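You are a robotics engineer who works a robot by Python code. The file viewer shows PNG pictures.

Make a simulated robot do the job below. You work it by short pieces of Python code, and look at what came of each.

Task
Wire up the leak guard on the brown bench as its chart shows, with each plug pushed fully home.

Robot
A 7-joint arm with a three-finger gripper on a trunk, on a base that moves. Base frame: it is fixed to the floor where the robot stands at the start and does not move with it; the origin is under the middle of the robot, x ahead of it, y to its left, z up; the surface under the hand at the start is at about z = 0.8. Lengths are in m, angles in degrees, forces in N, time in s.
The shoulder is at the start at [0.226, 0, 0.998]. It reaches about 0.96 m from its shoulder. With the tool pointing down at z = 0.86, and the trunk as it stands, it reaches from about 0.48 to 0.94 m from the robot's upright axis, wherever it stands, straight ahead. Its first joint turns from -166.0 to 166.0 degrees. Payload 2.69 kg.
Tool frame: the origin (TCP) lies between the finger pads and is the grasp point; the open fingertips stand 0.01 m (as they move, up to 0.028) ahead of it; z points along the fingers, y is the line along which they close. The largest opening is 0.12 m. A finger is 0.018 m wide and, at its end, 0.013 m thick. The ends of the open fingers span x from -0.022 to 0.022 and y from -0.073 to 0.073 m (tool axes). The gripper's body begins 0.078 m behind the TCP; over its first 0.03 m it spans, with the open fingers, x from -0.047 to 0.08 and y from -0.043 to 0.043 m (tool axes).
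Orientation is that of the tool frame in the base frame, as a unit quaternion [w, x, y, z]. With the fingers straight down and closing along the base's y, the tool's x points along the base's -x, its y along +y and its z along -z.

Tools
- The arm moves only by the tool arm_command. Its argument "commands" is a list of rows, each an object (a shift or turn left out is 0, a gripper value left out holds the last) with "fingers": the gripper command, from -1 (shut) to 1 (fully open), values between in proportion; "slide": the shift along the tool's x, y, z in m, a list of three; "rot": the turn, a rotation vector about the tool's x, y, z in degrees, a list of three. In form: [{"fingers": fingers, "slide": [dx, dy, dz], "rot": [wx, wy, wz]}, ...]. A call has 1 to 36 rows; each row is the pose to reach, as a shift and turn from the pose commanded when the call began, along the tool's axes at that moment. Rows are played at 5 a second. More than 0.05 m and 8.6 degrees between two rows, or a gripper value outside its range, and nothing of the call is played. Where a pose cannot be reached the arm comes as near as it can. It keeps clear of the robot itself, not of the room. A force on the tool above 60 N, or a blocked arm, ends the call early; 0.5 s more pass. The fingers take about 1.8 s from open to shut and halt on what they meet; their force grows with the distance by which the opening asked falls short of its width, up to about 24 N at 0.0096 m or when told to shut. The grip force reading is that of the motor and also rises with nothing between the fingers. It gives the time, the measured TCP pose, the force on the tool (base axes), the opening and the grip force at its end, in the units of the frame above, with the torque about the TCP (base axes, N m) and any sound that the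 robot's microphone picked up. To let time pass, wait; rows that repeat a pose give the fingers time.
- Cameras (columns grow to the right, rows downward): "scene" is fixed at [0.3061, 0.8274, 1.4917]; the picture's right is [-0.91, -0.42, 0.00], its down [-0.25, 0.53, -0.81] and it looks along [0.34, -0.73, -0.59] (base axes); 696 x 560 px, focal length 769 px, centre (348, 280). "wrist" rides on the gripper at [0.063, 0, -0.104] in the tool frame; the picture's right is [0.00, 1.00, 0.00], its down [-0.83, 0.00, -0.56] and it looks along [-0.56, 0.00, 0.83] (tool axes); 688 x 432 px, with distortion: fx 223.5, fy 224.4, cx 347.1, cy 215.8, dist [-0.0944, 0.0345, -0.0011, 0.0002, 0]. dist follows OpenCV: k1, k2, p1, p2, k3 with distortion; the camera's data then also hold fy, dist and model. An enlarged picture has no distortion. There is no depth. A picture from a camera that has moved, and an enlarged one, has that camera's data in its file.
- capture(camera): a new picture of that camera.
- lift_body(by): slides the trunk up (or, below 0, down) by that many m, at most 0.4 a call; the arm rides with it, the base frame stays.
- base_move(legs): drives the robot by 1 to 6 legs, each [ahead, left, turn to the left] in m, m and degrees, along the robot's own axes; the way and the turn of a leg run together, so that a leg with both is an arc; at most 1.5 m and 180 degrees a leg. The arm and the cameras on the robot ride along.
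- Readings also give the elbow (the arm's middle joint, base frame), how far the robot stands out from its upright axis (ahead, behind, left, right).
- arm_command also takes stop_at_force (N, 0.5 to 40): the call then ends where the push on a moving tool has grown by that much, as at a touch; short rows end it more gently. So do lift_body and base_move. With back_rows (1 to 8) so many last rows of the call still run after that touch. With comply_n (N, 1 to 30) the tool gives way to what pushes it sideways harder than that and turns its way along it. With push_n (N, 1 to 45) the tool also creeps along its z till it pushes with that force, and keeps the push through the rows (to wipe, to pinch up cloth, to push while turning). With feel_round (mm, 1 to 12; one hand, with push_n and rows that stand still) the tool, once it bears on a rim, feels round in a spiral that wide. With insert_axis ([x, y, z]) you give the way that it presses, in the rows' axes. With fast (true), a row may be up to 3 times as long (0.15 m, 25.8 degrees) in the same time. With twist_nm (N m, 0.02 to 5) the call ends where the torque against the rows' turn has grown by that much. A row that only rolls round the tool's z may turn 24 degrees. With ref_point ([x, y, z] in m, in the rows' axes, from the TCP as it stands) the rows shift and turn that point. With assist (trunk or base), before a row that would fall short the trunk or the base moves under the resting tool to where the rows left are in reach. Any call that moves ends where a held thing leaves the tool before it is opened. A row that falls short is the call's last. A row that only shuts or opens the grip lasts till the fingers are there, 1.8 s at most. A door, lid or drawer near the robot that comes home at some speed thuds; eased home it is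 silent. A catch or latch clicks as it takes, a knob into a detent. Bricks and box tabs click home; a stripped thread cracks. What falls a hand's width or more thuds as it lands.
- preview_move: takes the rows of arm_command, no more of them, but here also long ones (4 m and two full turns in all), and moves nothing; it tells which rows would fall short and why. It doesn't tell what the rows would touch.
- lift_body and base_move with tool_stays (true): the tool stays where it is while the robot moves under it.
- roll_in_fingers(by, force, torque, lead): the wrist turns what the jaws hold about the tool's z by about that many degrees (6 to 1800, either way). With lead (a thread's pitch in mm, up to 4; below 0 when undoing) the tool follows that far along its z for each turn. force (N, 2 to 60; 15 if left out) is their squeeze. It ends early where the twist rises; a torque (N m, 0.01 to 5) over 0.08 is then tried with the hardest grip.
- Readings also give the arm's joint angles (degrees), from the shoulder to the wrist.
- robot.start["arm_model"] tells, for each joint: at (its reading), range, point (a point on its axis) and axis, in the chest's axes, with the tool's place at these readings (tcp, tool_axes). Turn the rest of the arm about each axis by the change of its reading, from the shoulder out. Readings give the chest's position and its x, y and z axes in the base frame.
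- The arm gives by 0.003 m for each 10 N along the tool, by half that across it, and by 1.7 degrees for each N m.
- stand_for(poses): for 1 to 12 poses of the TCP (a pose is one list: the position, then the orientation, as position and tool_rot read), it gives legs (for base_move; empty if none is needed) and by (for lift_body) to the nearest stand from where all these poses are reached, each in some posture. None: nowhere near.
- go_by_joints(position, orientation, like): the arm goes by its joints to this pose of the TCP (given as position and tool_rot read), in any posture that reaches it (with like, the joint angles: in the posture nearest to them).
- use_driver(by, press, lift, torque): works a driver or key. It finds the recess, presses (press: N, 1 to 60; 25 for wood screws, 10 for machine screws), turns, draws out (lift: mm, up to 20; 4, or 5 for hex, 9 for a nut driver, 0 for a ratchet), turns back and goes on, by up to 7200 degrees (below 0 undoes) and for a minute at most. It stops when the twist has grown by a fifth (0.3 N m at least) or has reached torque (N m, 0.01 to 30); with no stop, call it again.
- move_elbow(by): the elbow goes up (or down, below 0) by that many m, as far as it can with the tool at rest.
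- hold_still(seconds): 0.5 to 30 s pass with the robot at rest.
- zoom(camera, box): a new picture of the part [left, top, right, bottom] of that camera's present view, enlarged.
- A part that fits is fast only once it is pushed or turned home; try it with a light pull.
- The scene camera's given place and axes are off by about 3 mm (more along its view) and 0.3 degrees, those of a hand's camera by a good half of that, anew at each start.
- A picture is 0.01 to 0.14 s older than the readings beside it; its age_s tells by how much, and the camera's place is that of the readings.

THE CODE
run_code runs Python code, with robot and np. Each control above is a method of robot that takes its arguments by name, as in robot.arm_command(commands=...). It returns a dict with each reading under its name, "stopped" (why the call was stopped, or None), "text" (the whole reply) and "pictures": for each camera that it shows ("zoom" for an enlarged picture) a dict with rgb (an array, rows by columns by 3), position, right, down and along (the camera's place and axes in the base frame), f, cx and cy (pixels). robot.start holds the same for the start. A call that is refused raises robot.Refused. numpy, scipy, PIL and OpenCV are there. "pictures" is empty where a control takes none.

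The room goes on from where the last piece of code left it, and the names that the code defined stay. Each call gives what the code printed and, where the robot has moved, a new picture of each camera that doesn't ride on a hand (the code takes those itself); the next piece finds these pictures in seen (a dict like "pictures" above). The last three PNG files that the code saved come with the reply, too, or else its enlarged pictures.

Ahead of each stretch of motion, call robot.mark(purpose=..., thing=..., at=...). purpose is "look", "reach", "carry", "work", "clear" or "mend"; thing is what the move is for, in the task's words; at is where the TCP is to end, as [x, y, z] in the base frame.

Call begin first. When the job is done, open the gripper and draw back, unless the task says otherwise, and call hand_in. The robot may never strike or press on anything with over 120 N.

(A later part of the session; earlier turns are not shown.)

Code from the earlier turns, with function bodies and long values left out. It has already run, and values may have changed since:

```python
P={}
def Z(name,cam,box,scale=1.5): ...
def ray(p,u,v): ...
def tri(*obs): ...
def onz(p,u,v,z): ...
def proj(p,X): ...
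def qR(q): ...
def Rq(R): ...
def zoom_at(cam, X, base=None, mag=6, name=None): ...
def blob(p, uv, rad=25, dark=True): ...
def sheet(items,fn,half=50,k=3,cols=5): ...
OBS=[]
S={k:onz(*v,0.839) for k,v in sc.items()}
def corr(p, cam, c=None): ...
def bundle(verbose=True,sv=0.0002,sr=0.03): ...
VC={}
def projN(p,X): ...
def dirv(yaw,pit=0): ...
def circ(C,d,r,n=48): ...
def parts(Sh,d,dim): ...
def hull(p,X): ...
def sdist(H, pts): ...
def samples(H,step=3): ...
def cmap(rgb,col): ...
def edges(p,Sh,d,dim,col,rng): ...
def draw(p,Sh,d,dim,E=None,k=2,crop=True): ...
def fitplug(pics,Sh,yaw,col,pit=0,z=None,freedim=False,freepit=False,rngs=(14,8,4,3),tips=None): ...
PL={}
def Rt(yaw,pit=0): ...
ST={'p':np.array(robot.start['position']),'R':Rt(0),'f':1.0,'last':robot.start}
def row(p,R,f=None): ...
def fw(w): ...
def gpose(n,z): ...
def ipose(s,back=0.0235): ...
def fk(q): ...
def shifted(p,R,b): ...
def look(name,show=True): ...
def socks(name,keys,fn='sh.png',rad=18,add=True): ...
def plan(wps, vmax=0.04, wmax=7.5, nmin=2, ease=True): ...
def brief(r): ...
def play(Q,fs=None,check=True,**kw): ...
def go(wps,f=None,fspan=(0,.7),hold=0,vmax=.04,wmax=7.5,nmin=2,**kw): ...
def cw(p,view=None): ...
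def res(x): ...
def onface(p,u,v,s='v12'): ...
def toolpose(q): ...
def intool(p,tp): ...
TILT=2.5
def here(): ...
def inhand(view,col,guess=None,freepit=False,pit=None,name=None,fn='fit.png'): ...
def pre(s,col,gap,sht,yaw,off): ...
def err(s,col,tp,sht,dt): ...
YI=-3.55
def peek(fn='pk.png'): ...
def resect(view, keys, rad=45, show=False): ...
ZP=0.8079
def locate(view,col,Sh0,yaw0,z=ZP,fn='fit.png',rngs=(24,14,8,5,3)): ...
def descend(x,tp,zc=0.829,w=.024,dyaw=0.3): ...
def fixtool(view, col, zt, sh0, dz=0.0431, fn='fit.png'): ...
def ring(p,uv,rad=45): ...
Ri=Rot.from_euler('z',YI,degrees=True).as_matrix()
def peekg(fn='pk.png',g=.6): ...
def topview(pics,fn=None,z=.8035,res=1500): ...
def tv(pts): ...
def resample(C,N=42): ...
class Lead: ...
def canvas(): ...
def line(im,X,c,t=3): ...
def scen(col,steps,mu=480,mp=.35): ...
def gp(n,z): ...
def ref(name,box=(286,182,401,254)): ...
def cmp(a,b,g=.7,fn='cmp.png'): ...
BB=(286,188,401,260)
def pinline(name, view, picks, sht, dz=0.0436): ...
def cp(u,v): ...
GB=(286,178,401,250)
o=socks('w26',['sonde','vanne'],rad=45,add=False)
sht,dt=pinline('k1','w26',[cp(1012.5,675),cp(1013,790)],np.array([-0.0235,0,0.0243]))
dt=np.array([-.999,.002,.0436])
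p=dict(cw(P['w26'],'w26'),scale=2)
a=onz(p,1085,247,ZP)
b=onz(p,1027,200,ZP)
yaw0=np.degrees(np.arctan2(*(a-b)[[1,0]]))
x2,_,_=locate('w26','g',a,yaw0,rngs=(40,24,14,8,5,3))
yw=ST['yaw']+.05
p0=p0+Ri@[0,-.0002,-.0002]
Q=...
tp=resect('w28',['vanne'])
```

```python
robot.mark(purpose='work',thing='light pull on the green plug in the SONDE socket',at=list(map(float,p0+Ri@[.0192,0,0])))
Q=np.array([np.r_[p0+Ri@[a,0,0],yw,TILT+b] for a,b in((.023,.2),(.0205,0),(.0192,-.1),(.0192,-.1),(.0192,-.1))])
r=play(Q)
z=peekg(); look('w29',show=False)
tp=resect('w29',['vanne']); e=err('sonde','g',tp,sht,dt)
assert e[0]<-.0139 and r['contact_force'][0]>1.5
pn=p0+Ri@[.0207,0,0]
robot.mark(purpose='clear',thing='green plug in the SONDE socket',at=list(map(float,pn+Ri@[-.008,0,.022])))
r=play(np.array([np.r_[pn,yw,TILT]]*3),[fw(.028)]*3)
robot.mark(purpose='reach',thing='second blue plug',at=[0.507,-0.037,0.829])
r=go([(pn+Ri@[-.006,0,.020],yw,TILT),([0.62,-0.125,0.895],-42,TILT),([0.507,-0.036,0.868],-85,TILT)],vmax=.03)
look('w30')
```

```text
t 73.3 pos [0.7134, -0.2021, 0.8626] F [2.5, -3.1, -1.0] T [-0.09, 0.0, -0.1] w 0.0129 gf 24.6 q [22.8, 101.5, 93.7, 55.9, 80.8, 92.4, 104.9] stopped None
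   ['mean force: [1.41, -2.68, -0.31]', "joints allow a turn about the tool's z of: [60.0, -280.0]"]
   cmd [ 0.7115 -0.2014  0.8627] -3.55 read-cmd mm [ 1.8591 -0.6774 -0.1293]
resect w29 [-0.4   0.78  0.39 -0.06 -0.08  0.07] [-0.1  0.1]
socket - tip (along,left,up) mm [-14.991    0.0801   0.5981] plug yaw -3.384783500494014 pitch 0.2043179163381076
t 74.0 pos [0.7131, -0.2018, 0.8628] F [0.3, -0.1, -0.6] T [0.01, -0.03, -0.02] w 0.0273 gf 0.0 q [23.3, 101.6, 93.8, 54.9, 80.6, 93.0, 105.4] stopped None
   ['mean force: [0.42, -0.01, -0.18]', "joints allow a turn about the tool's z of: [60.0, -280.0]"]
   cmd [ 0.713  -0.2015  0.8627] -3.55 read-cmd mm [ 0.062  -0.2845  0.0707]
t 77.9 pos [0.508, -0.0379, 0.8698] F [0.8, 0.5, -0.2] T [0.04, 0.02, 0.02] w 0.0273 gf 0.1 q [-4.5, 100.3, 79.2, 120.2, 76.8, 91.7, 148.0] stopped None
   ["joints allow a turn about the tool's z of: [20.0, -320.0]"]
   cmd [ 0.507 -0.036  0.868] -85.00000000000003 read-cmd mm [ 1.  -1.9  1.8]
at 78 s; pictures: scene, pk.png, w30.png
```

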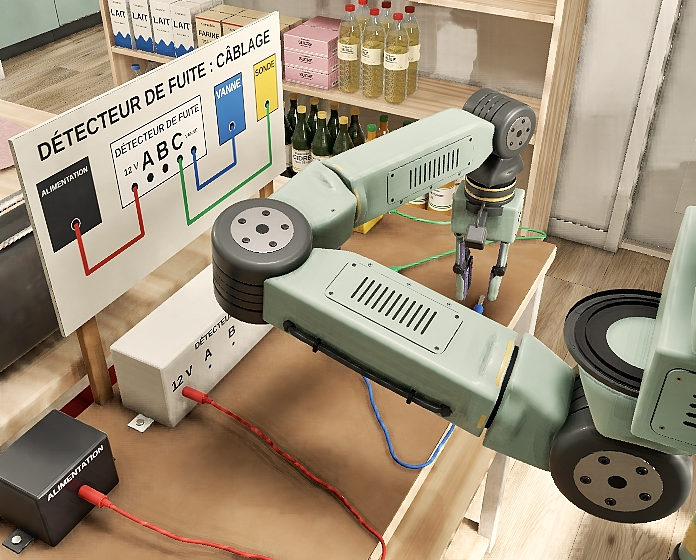

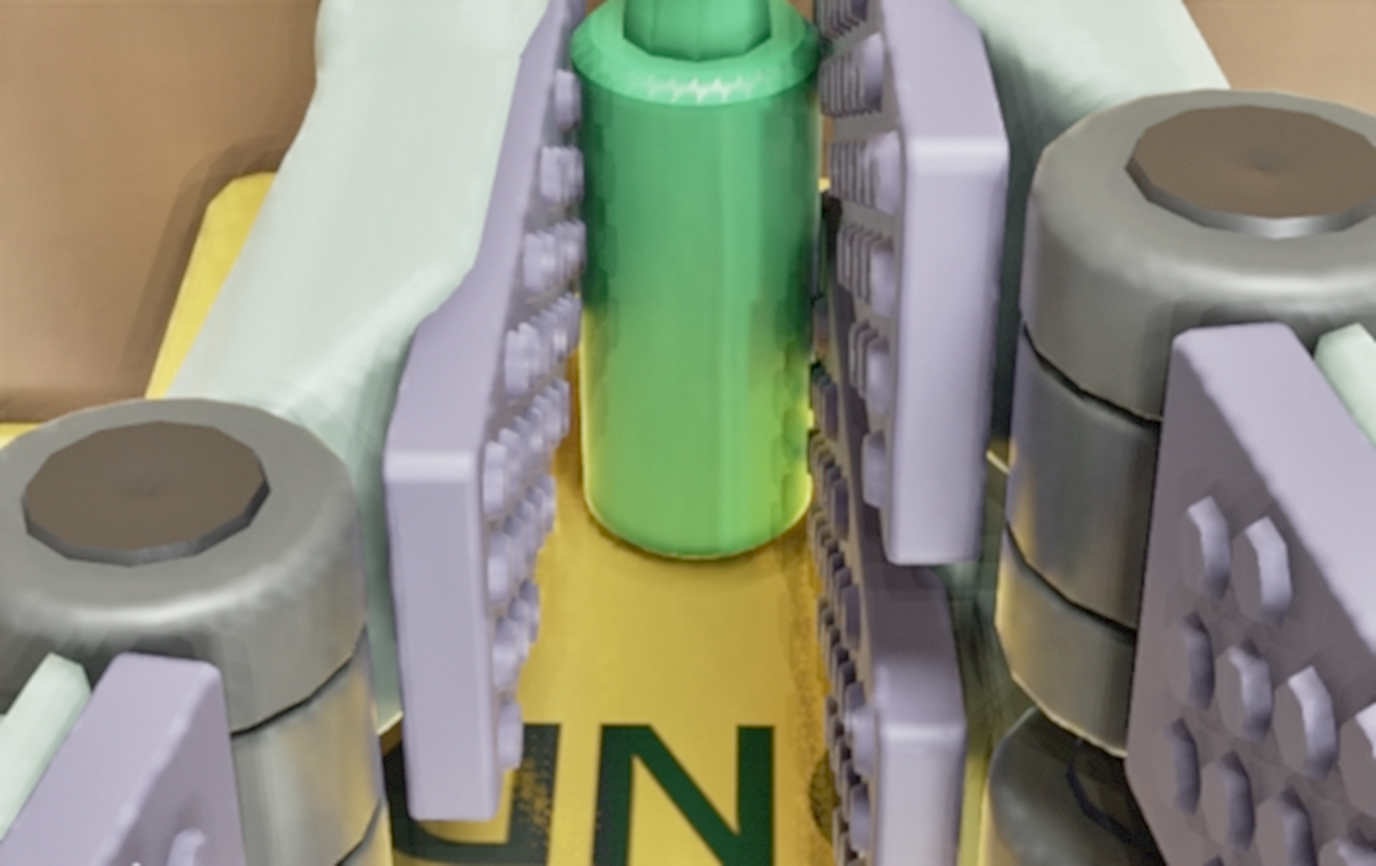

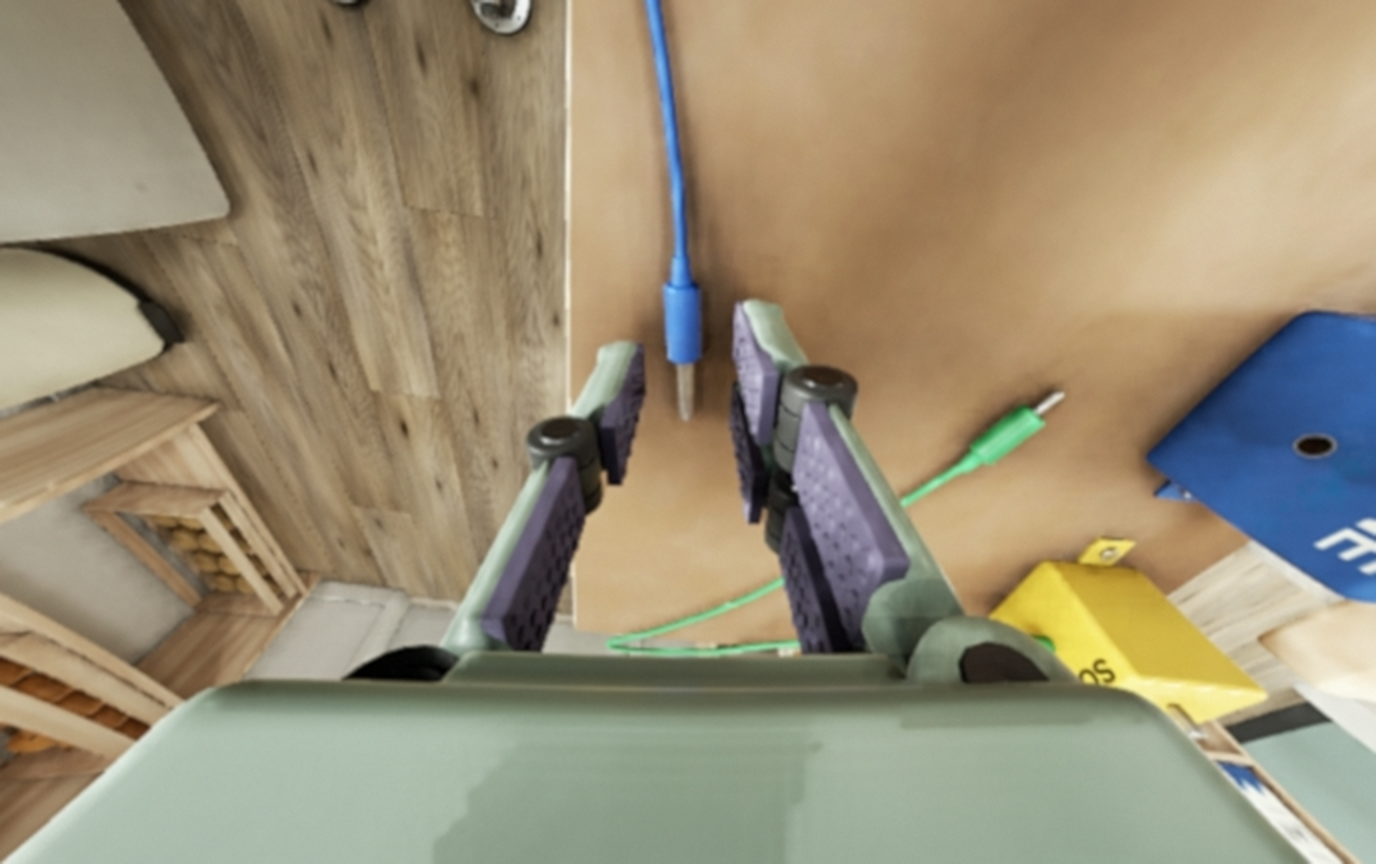

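```python
tp=resect('w30',['vanne'],rad=90,show=True)
p=dict(cw(P['w30'],'w30'),scale=2); a=onz(p,684,358,ZP);b=onz(p,682,288,ZP);yaw0=np.degrees(np.arctan2(*(a-b)[[1,0]]));print(a,b,yaw0)
x,xf,tp=locate('w30','b',a,yaw0)
a=onz(p,1035,413,ZP);b=onz(p,980,456,ZP);yaw0=np.degrees(np.arctan2(*(a-b)[[1,0]]));print(a,b,yaw0)
x2,_,_=locate('w30','g',a,yaw0,rngs=(40,24,14,8,5,3),fn='fit0.png')
```

```text
resect w30 [-0.21  0.89  0.29 -0.07 -0.07  0.11] [-0.   0.1]
[ 0.506  -0.0539  0.8079] [ 0.503  -0.0253  0.8079] -84.01499219186434
plug [  0.5062  -0.0538   0.8079 -83.5927] in tool [-0.013  -0.0021  0.0643] | free depth [  0.5061  -0.0533   0.8089 -83.5879] [-0.0126 -0.0021  0.0633] 169
tool [ 0.5073 -0.0377  0.8716] off [ 0.0003 -0.0017  0.0036] rot [ 0.3342 -0.1338  0.1625]
[ 0.6679 -0.065   0.8079] [ 0.6536 -0.0917  0.8079] 61.72406610591098
plug [ 0.6678 -0.0653  0.8079 60.9885] in tool [-0.0381  0.158   0.0646] | free depth [ 0.6677 -0.0651  0.8081 60.9923] [-0.0379  0.1578  0.0644] 155
tool [ 0.5073 -0.0377  0.8716] off [ 0.0003 -0.0017  0.0036] rot [ 0.3342 -0.1338  0.1625]
at 78 s; pictures: sh.png, fit.png, fit0.png
```

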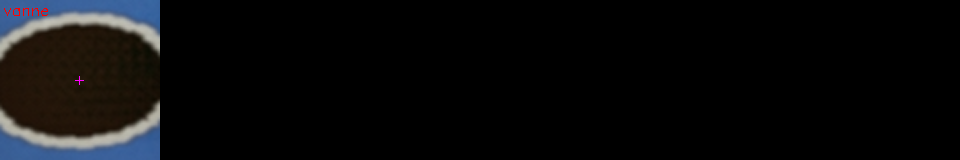

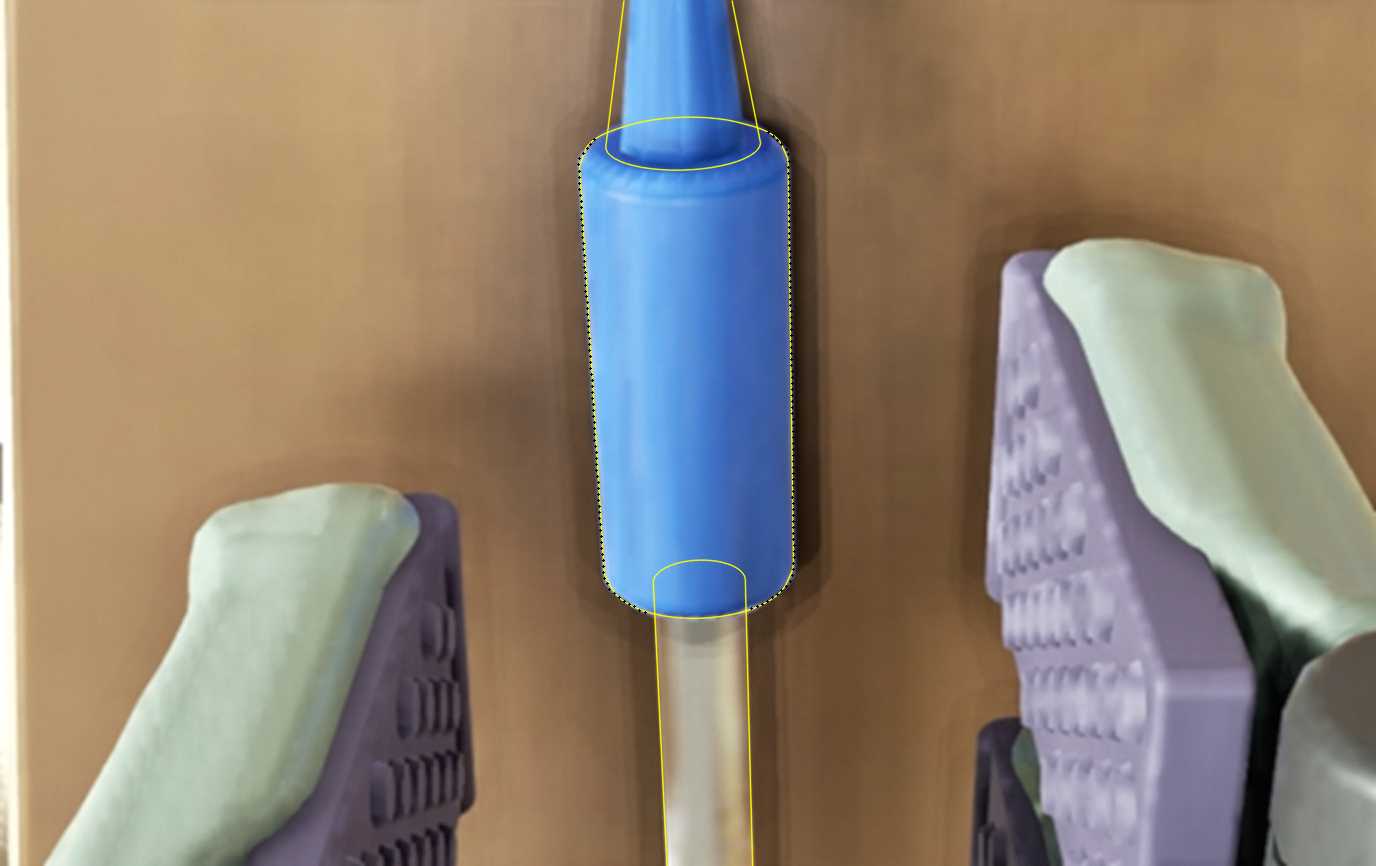

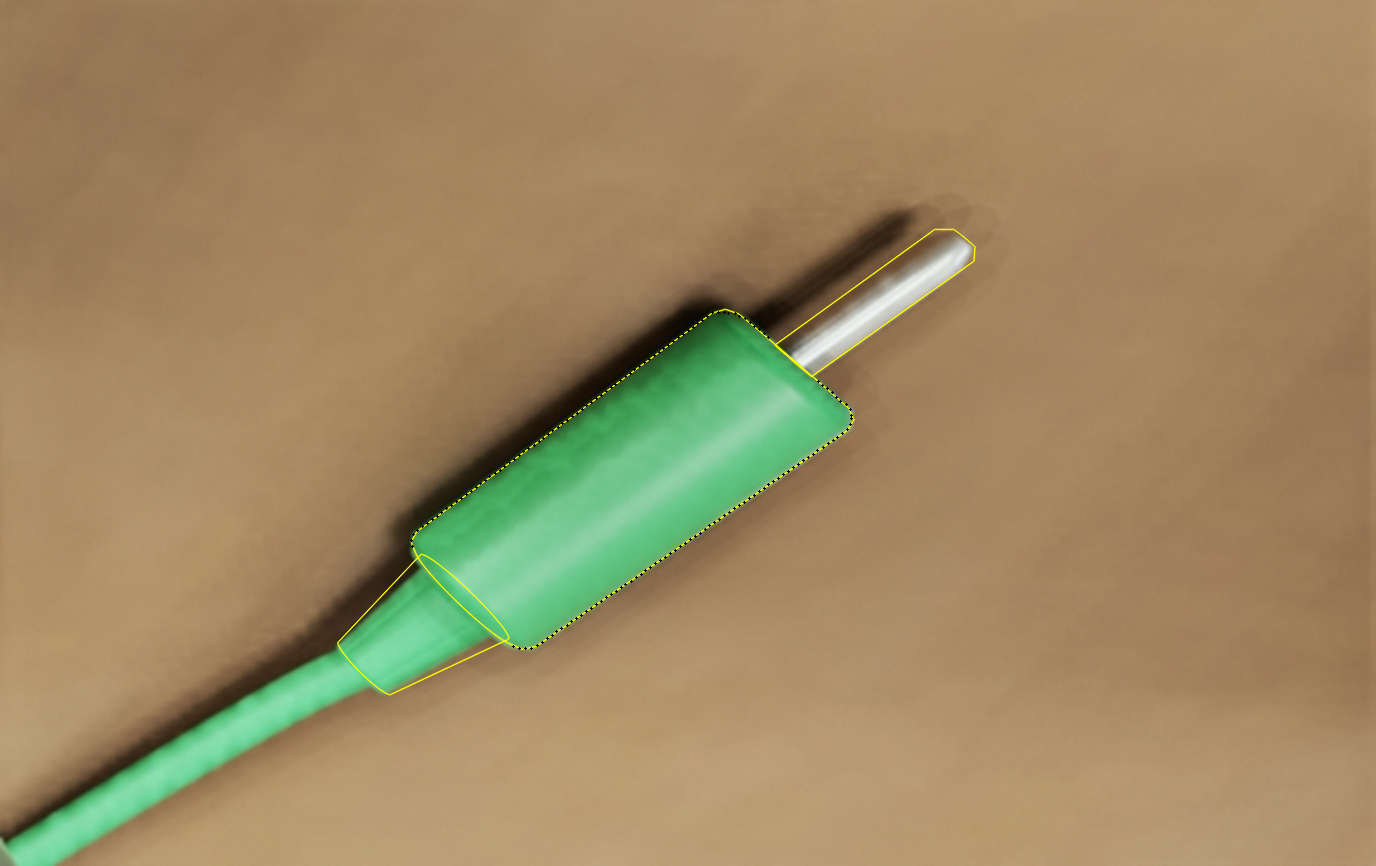

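```python
PL['g2']=x2
xm=x.copy(); xm[:3]=x[:3]*.7+xf[:3]*.3; xm[:3]+=dirv(x[3])*.0005
r=descend(xm,tp,zc=.8289,dyaw=0.1)
look('w31',show=False)
tp=resect('w31',['vanne'],rad=100)
x,xf,tp=locate('w31','b',x[:3],x[3])
```

```text
z by camera 0.8276844234316109
t 80.3 pos [0.5029, -0.029, 0.8296] F [0.5, 1.3, 0.1] T [0.03, -0.04, 0.0] w 0.0244 gf 0.6 q [-5.5, 98.0, 83.7, 123.6, 81.3, 88.7, 144.9] stopped None
   ["joints allow a turn about the tool's z of: [20.0, -320.0]"]
   cmd [ 0.5031 -0.0278  0.8289] -83.49268257812808 read-cmd mm [-0.1959 -1.1995  0.7   ]
resect w31 [0. 0. 0. 0. 0. 0.] []
plug [  0.5067  -0.0525   0.8079 -83.825 ] in tool [-0.0236  0.0005  0.0243] | free depth [  0.5067  -0.0527   0.8077 -83.8027] [-0.0237  0.0005  0.0245] 148
tool [ 0.5036 -0.0281  0.8312] off [ 0.0005 -0.0003  0.0023] rot [0.0784 0.1026 0.2698]
at 80 s; pictures: scene, fit.png
```

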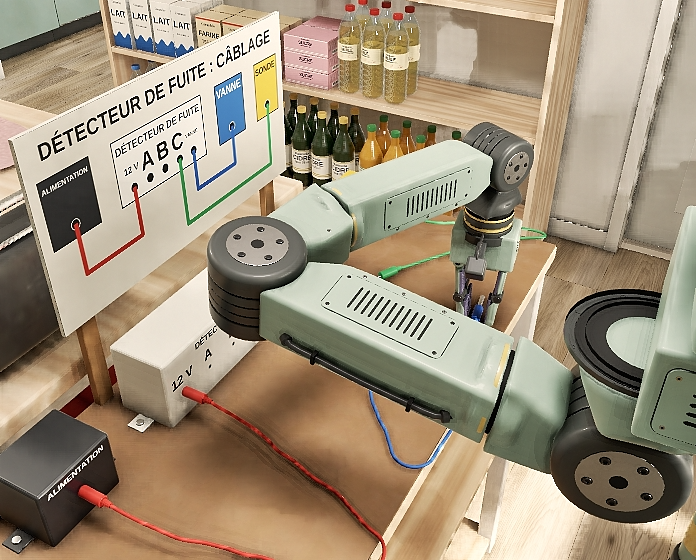

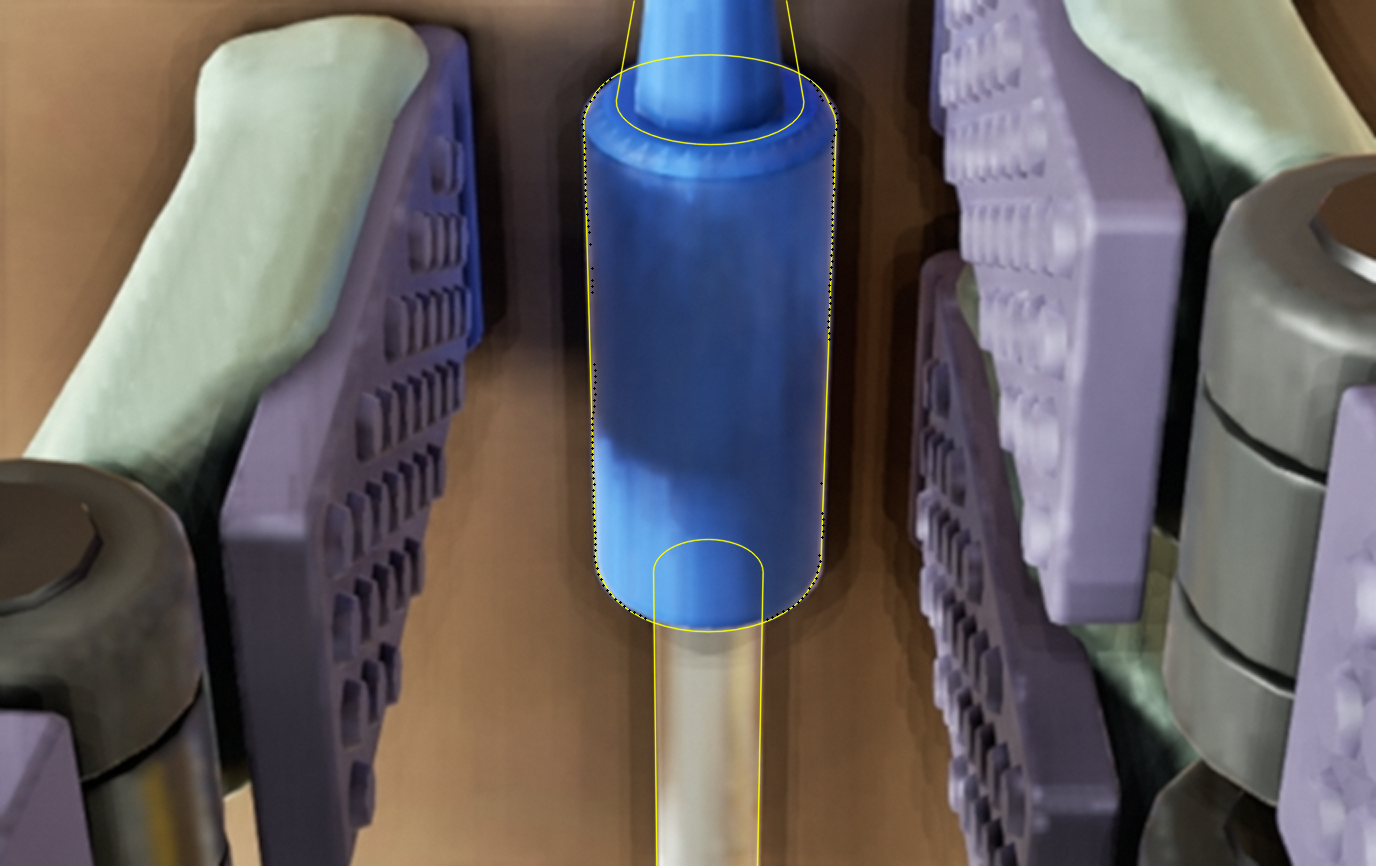

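```python
r=play(np.array([here()]),[-1],check=False)
look('w32',show=False)
assert abs(r['gripper_width']-.0128)<.001
sht,dt,gy=fixtool('w32','b',.0240,[-.024,0],fn='fit0.png')
ref('k0',BB)
yw=YI+.25
t=pre('vanne','b',.007,sht,yw,np.array([.0012,-.001,.0026])); t[2]=.8627; print(t,yw)
robot.mark(purpose='carry',thing="second blue plug to the valve's socket",at=list(map(float,t)))
p0=ST['p'].copy()
r=go([(p0+[0.006,0.001,.018],ST['yaw']+5,TILT),(t-dirv(YI)*.035+[0,.004,0],-13,TILT),(t,yw,TILT)],vmax=.025)
look('w33')
ref('k1',BB); cmp('k0','k1')
o=socks('w33',['vanne','C','B'],rad=45,add=False)
```

```text
t 81.0 pos [0.5035, -0.0281, 0.8284] F [0.0, -0.5, 0.9] T [0.0, -0.04, -0.04] w 0.0127 gf 24.1 q [-5.4, 98.0, 83.9, 123.6, 81.4, 88.7, 144.9] stopped None
   ['mean force: [0.42, -0.04, 1.0]', "joints allow a turn about the tool's z of: [20.0, -320.0]"]
   cmd [ 0.5031 -0.0278  0.8289] -83.49268257812808 read-cmd mm [ 0.4041 -0.2995 -0.5   ]
in tool [-0.0239 -0.0002  0.024 ] [-0.999   0.0001  0.0436] yaw in grip 0.003669678342000358 87
[ 0.6847 -0.045   0.8627] -3.3
t 84.0 pos [0.6862, -0.0458, 0.8629] F [-0.6, -0.9, -0.1] T [0.01, -0.01, -0.01] w 0.0127 gf 23.7 q [-5.8, 104.1, 88.6, 95.0, 78.4, 89.8, 93.8] stopped None
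   ["joints allow a turn about the tool's z of: [80.0, -270.0]"]
   cmd [ 0.6847 -0.045   0.8627] -3.3 read-cmd mm [ 1.4999 -0.8323  0.2   ]
vanne [ 11.  -10.3] C [14.8 -3.2] B [15.6 -4.1]
at 84 s; pictures: scene, w33.png, cmp.png, sh.png
```

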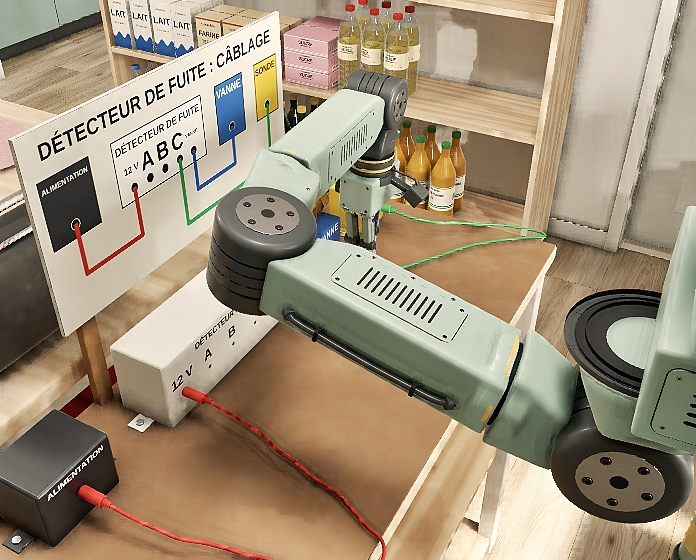

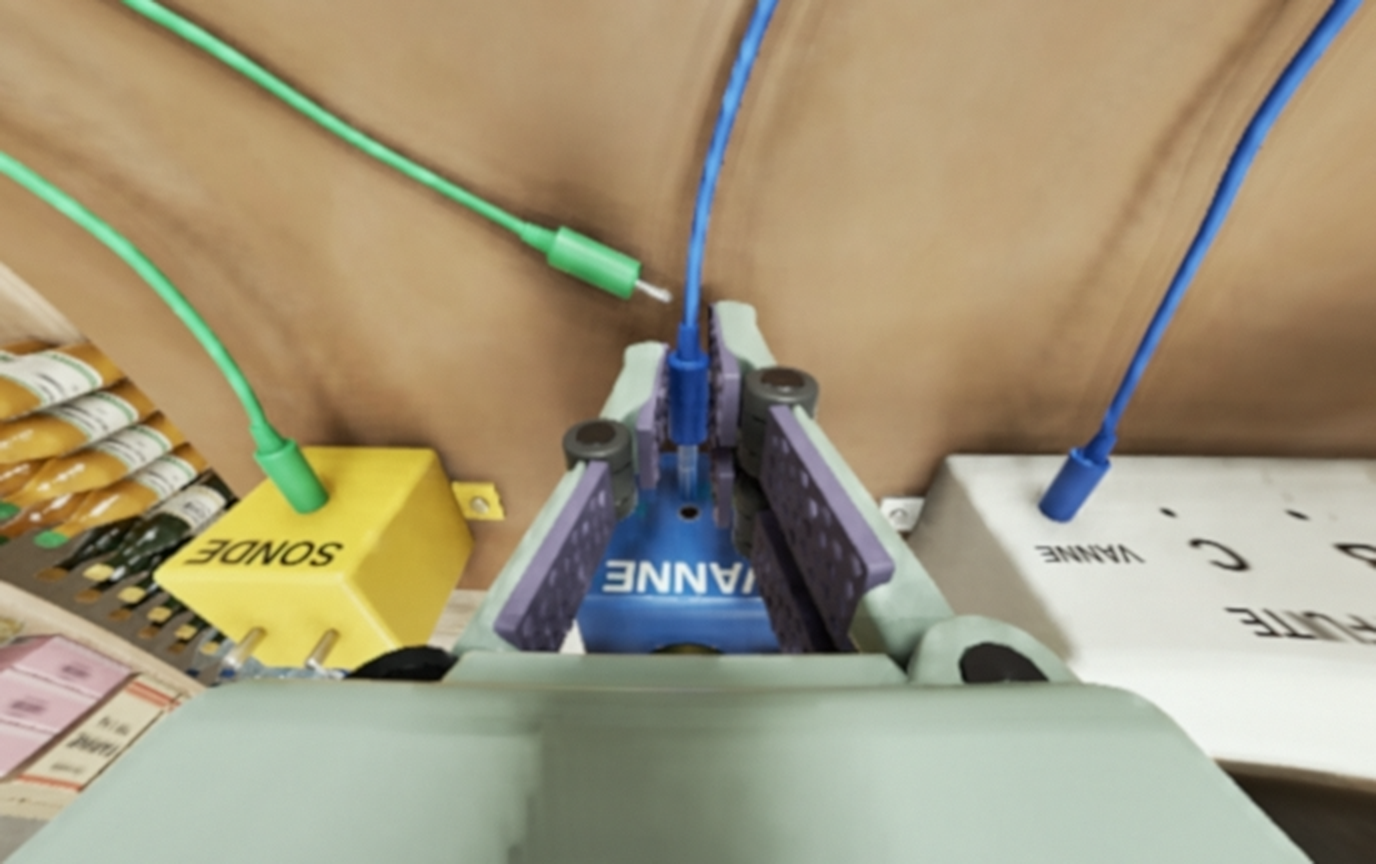

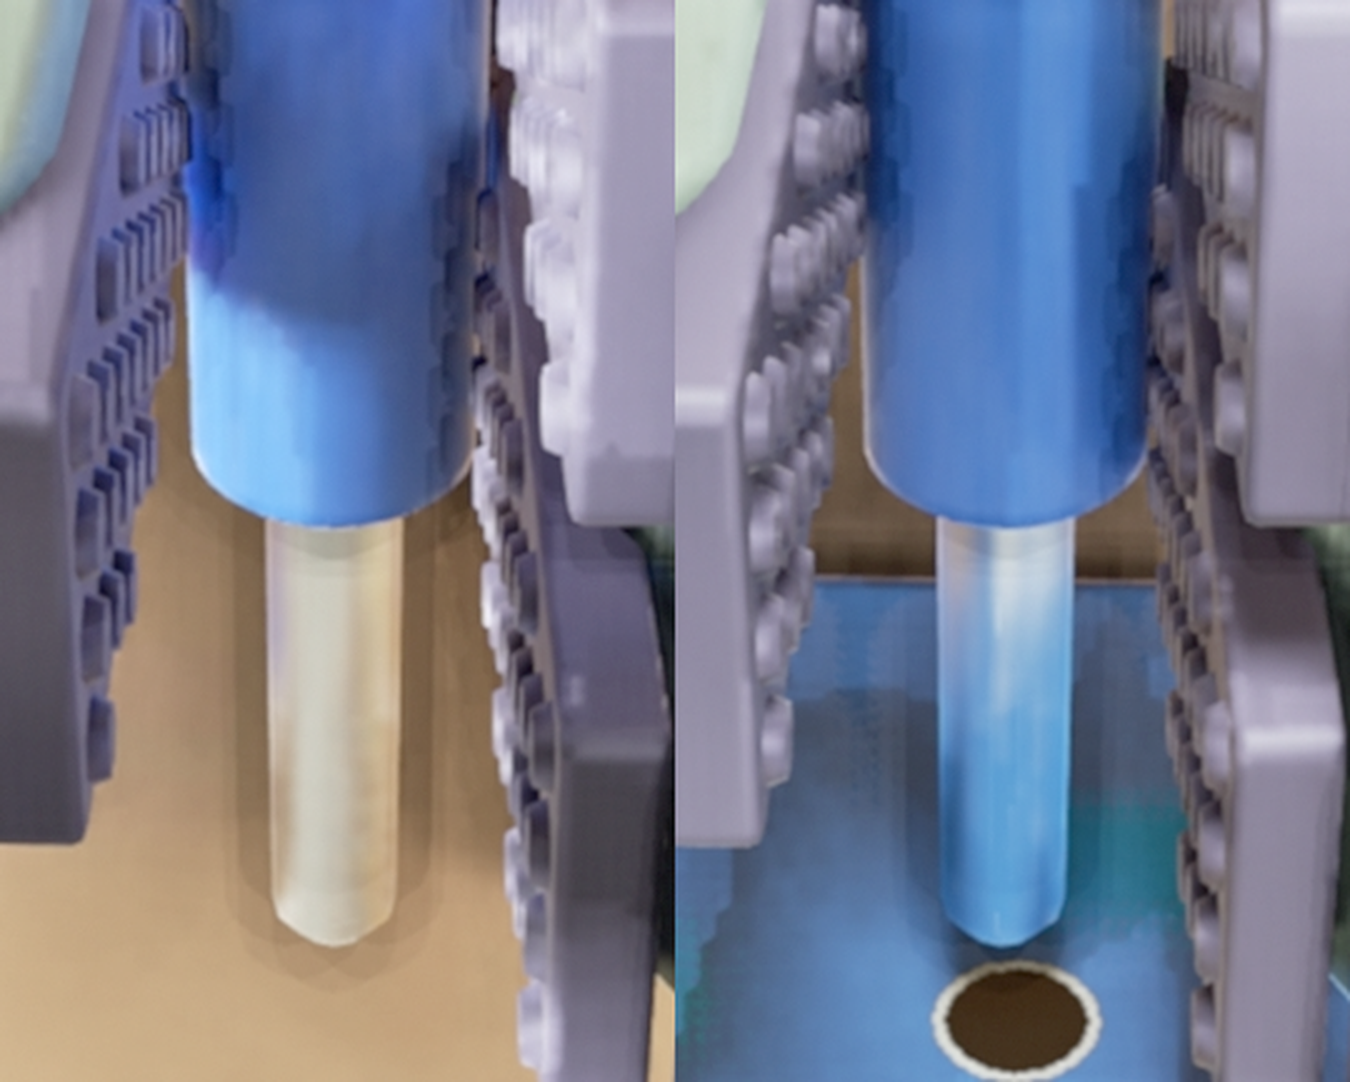

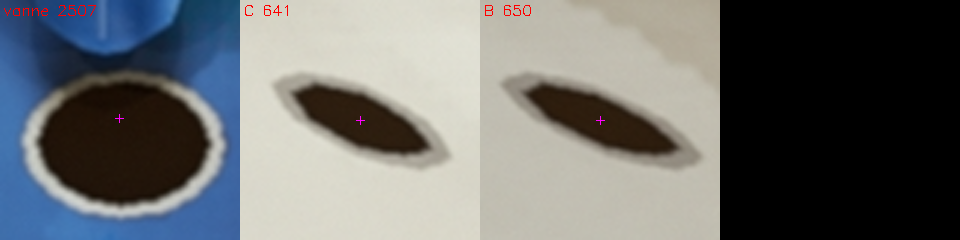

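```python
kk=o[0]; OBS.append((kk[0],kk[1],kk[2],kk[3]+[1.6,8.6])); OBS.extend(o[1:])
bundle(0,sv=0.0007,sr=0.04); print(VC['w33']*1000)
tp=toolpose(cw(P['w33'],'w33')); print(tp[0]-ST['p'], proj(cw(P['k1'],'w33'),S['vanne']),cp(1017.5,1021))
sht,dt=pinline('k1','w33',[cp(1006,540),cp(1003,880)],np.array([-0.0238,-0.0002,0.0240]))
e=err('vanne','b',tp,sht,dt)
tp20=toolpose(cw(P['w20'],'w20')); err('detV','b',tp20,sht,dt)
```

```text
[-1.3213  0.276   0.2522 -0.0419 -0.1404  0.5938]
[ 0.0017 -0.0013  0.0013] [351.7902 407.9069] (352.0, 408.4)
[-0.0238 -0.0003  0.024 ] [-0.999  -0.008   0.0436]
socket - tip (along,left,up) mm [6.3606 0.7895 1.0622] plug yaw -3.7211377241652723 pitch 0.08541380575233865
socket - tip (along,left,up) mm [-5.1231  0.1862  0.6717] plug yaw -3.8557724016637773 pitch -0.09249253375614351
at 84 s; pictures: none, as the robot has not moved
```

```python
robot.mark(purpose='work',thing="push the blue plug into the valve's socket",at=list(map(float,ST['p']+Ri@[.037,.0006,.0003])))
p0=ST['p']+Ri@[0,.0006,.0003]; yw=ST['yaw']+.15
Q=np.array([np.r_[p0+Ri@[a,0,0],yw,TILT] for a in(.002,.004,.006,.008,.010,.012)])
r=play(Q,stop_at_force=7)
ref('k2',BB); cmp('k1','k2'); look('w34',show=False)
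tp=resect('w34',['B','C']); e=err('vanne','b',tp,sht,dt)
```

```text
t 85.4 pos [0.6948, -0.0449, 0.8634] F [-1.5, -0.6, 0.0] T [0.01, 0.12, 0.0] w 0.0127 gf 23.7 q [-5.7, 103.9, 88.7, 93.2, 78.4, 90.1, 95.6] stopped None
   ["joints allow a turn about the tool's z of: [70.0, -270.0]"]
   cmd [ 0.6967 -0.0451  0.863 ] -3.15 read-cmd mm [-1.9142  0.2118  0.4   ]
resect w34 [-0.06  1.19  0.04 -0.09 -0.02  0.18] [-0.   0.4  0.  -0.2]
socket - tip (along,left,up) mm [-3.2095 -0.4718 -0.0284] plug yaw -3.8744352702873783 pitch -0.15592820000449228
at 85 s; pictures: scene, cmp.png
```

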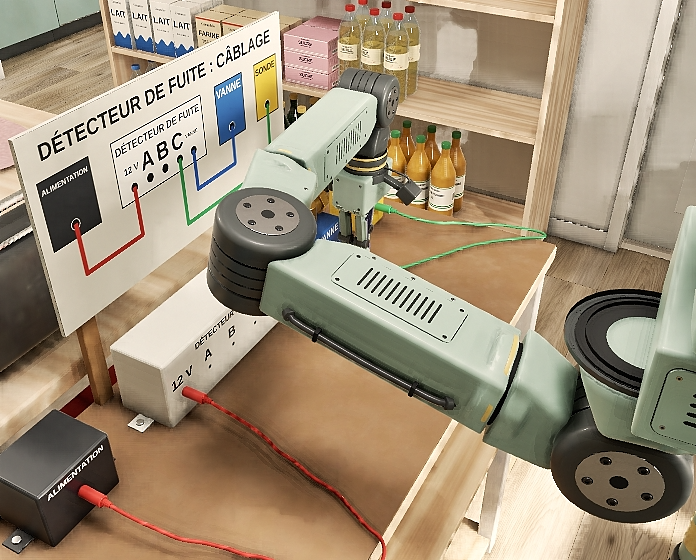

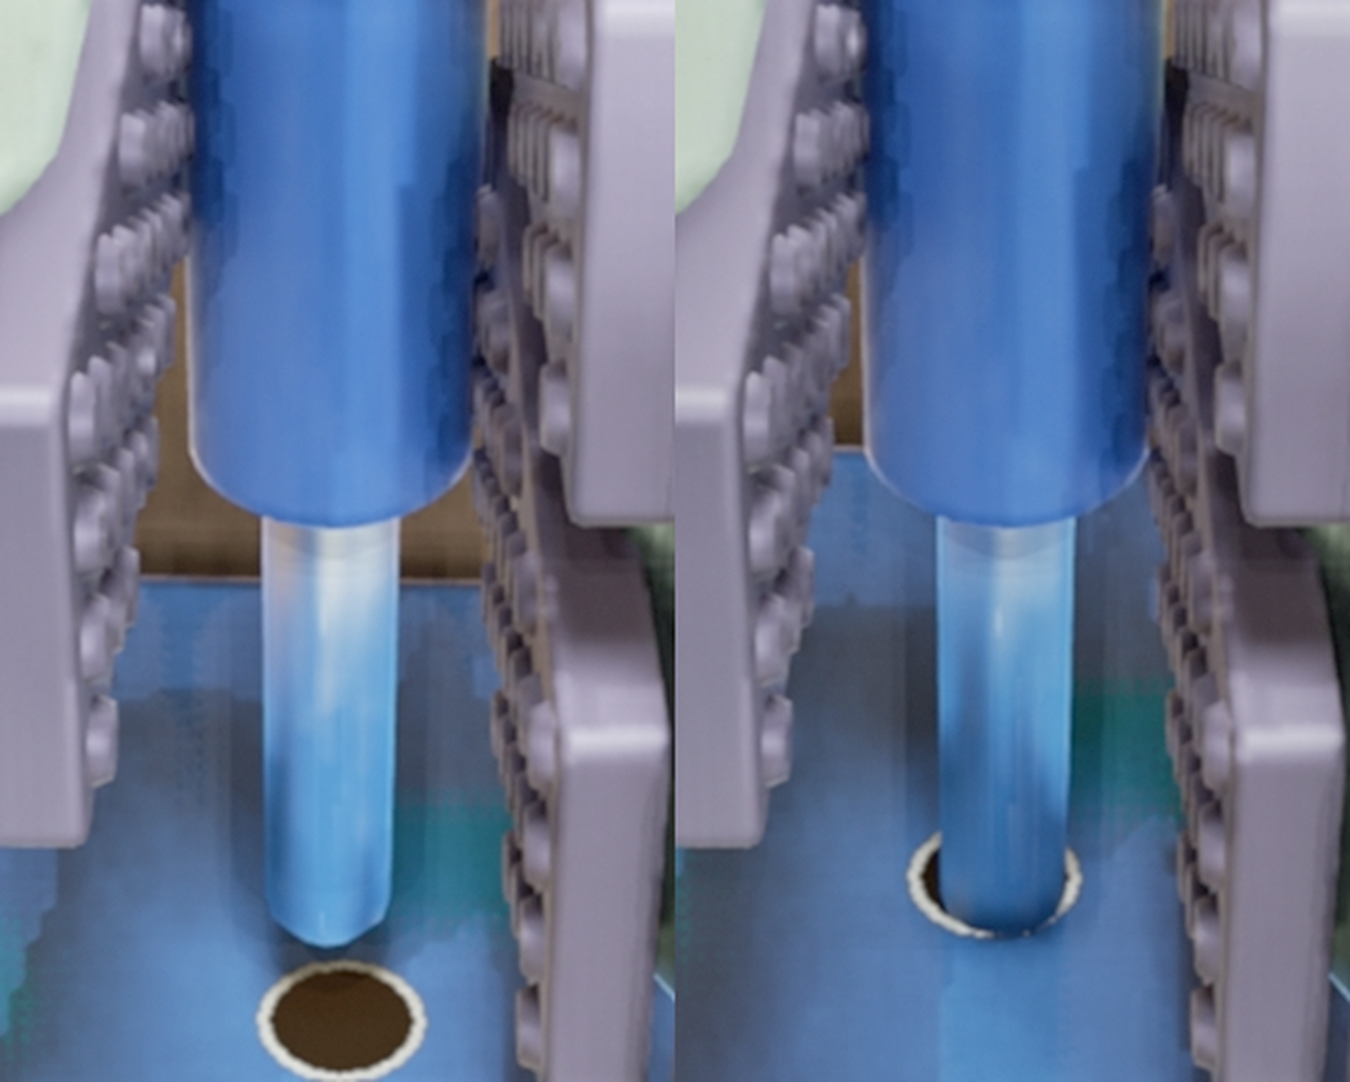

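```python
p0=p0+Ri@[0,-.0005,-.0007]
Q=np.array([np.r_[p0+Ri@[a,0,.0003*min(1,(a-.012)/.02)],yw,TILT+b] for a,b in((.013,0),(.0155,0),(.019,0),(.023,0),(.027,0),(.0305,0),(.0335,.1),(.036,.15),(.038,.2),(.040,.3),(.0418,.4),(.0433,.5),(.0433,.5),(.0433,.5))])
r=play(Q,stop_at_force=20)
z=peekg(); look('w35',show=False)
tp=resect('w35',['B','C']); e=err('vanne','b',tp,sht,dt)
```

```text
t 88.3 pos [0.7248, -0.0474, 0.863] F [-12.5, 3.2, -2.2] T [0.06, 0.32, 0.08] w 0.0127 gf 24.2 q [-4.1, 103.3, 89.7, 87.1, 78.8, 90.9, 100.1] stopped None
   ['mean force: [-11.85, 2.7, -1.84]', "joints allow a turn about the tool's z of: [70.0, -280.0]", 'heard: snap']
   cmd [ 0.7279 -0.0475  0.8626] -3.15 read-cmd mm [-3.1232  0.149   0.4   ]
resect w35 [ 0.24  0.08 -0.32 -0.01  0.07  0.01] [0. 0.]
socket - tip (along,left,up) mm [-30.7085   0.1219   1.4828] plug yaw -3.9559863190904165 pitch -0.417660238787794
at 88 s; pictures: scene, pk.png
```

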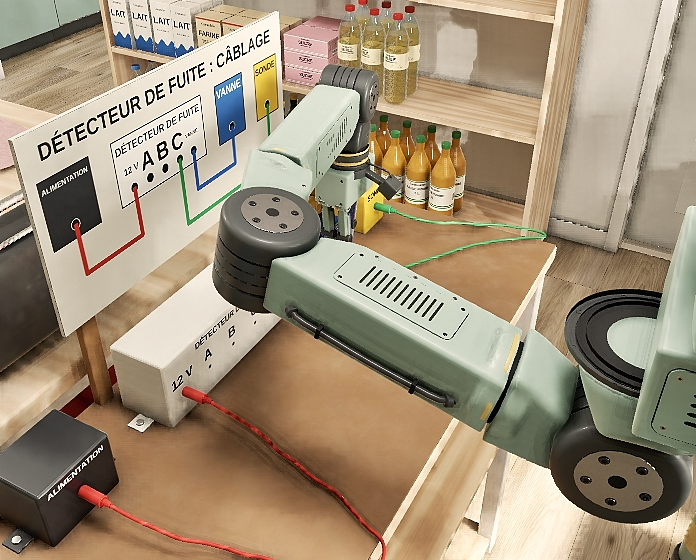

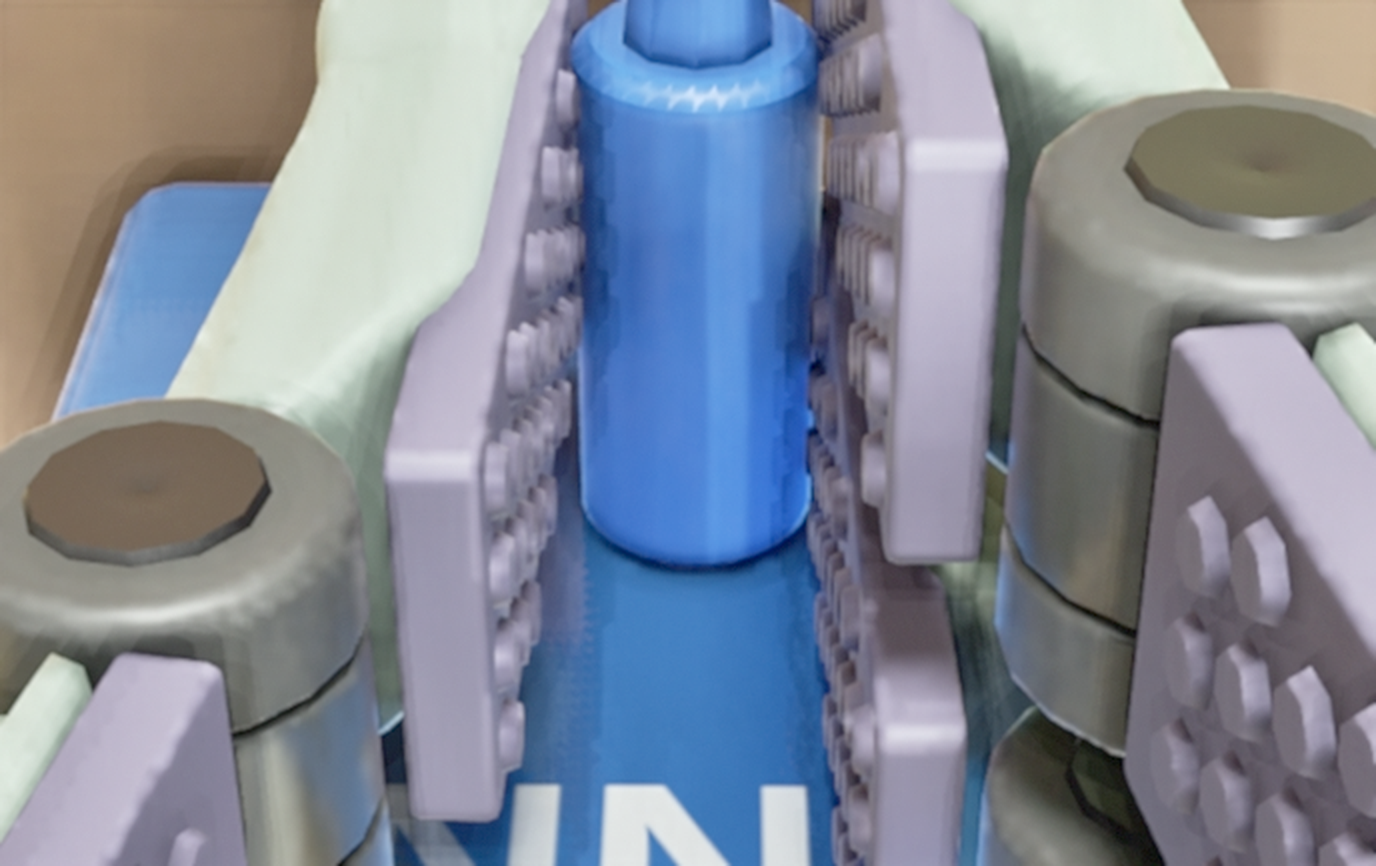

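```python
robot.mark(purpose='work',thing="light pull on the blue plug in the valve's socket",at=list(map(float,p0+Ri@[.0365,0,0])))
Q=np.array([np.r_[p0+Ri@[a,0,0],yw,TILT+b] for a,b in((.040,.2),(.0378,0),(.0366,-.1),(.0366,-.1),(.0366,-.1))])
r=play(Q)
z=peekg(); look('w36',show=False)
tp=resect('w36',['B','C']); e=err('vanne','b',tp,sht,dt)
assert e[0]<-.0299 and r['contact_force'][0]>1.5
pn=p0+Ri@[.0385,0,0]
robot.mark(purpose='clear',thing="blue plug in the valve's socket",at=list(map(float,pn+Ri@[-.008,0,.022])))
r=play(np.array([np.r_[pn,yw,TILT]]*3),[fw(.028)]*3)
pg,yg=gp('g2',.829)
robot.mark(purpose='reach',thing='second green plug',at=list(map(float,pg)))
r=go([(pn+Ri@[-.006,0,.020],yw,TILT),([0.685,-0.068,0.888],28,TILT),(pg+[-.001,.001,.039],yg,TILT)],vmax=.025,f=fw(.026),fspan=(.5,.9))
look('w37')
x,xf,tp=locate('w37','g',PL['g2'][:3],PL['g2'][3])
```

```text
t 89.4 pos [0.7246, -0.0474, 0.8626] F [3.5, 1.0, -2.6] T [0.01, 0.02, 0.02] w 0.0127 gf 24.3 q [-4.5, 103.4, 89.5, 88.0, 79.2, 90.4, 99.4] stopped None
   ['mean force: [3.61, 0.59, -2.17]', "joints allow a turn about the tool's z of: [70.0, -280.0]"]
   cmd [ 0.7212 -0.0471  0.8623] -3.15 read-cmd mm [ 3.364  -0.2659  0.3   ]
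resect w36 [ 0.4   0.56 -0.58 -0.06  0.11  0.07] [0.1 0.1]
socket - tip (along,left,up) mm [-31.3102  -0.1355   1.2987] plug yaw -3.6215647901049324 pitch 0.09708557016655178
t 90.1 pos [0.7236, -0.0482, 0.8633] F [0.4, 0.0, 0.0] T [-0.03, -0.02, 0.0] w 0.0277 gf 0.0 q [-4.5, 103.4, 89.4, 87.9, 79.1, 90.5, 99.5] stopped None
   ['mean force: [0.35, 0.46, -0.29]', "joints allow a turn about the tool's z of: [70.0, -280.0]"]
   cmd [ 0.7231 -0.0473  0.8623] -3.15 read-cmd mm [ 0.4676 -0.9483  1.    ]
t 93.2 pos [0.6551, -0.0877, 0.8685] F [-0.3, 0.0, 0.6] T [0.01, 0.0, 0.0] w 0.0266 gf 0.0 q [2.6, 108.9, 93.8, 90.2, 72.3, 88.7, 27.2] stopped None
   ["joints allow a turn about the tool's z of: [140.0, -200.0]"]
   cmd [ 0.6548 -0.086   0.868 ] 61.288491038741704 read-cmd mm [ 0.3057 -1.7347  0.5   ]
plug [ 0.6681 -0.0639  0.8079 60.8287] in tool [-0.0233  0.0012  0.062 ] | free depth [ 0.6682 -0.0638  0.8077 60.849 ] [-0.0234  0.0012  0.0622] 170
tool [ 0.6564 -0.0873  0.8687] off [ 0.0016 -0.0013  0.0007] rot [ 0.1003 -0.1724  0.186 ]
at 93 s; pictures: scene, pk.png, w37.png, fit.png
```

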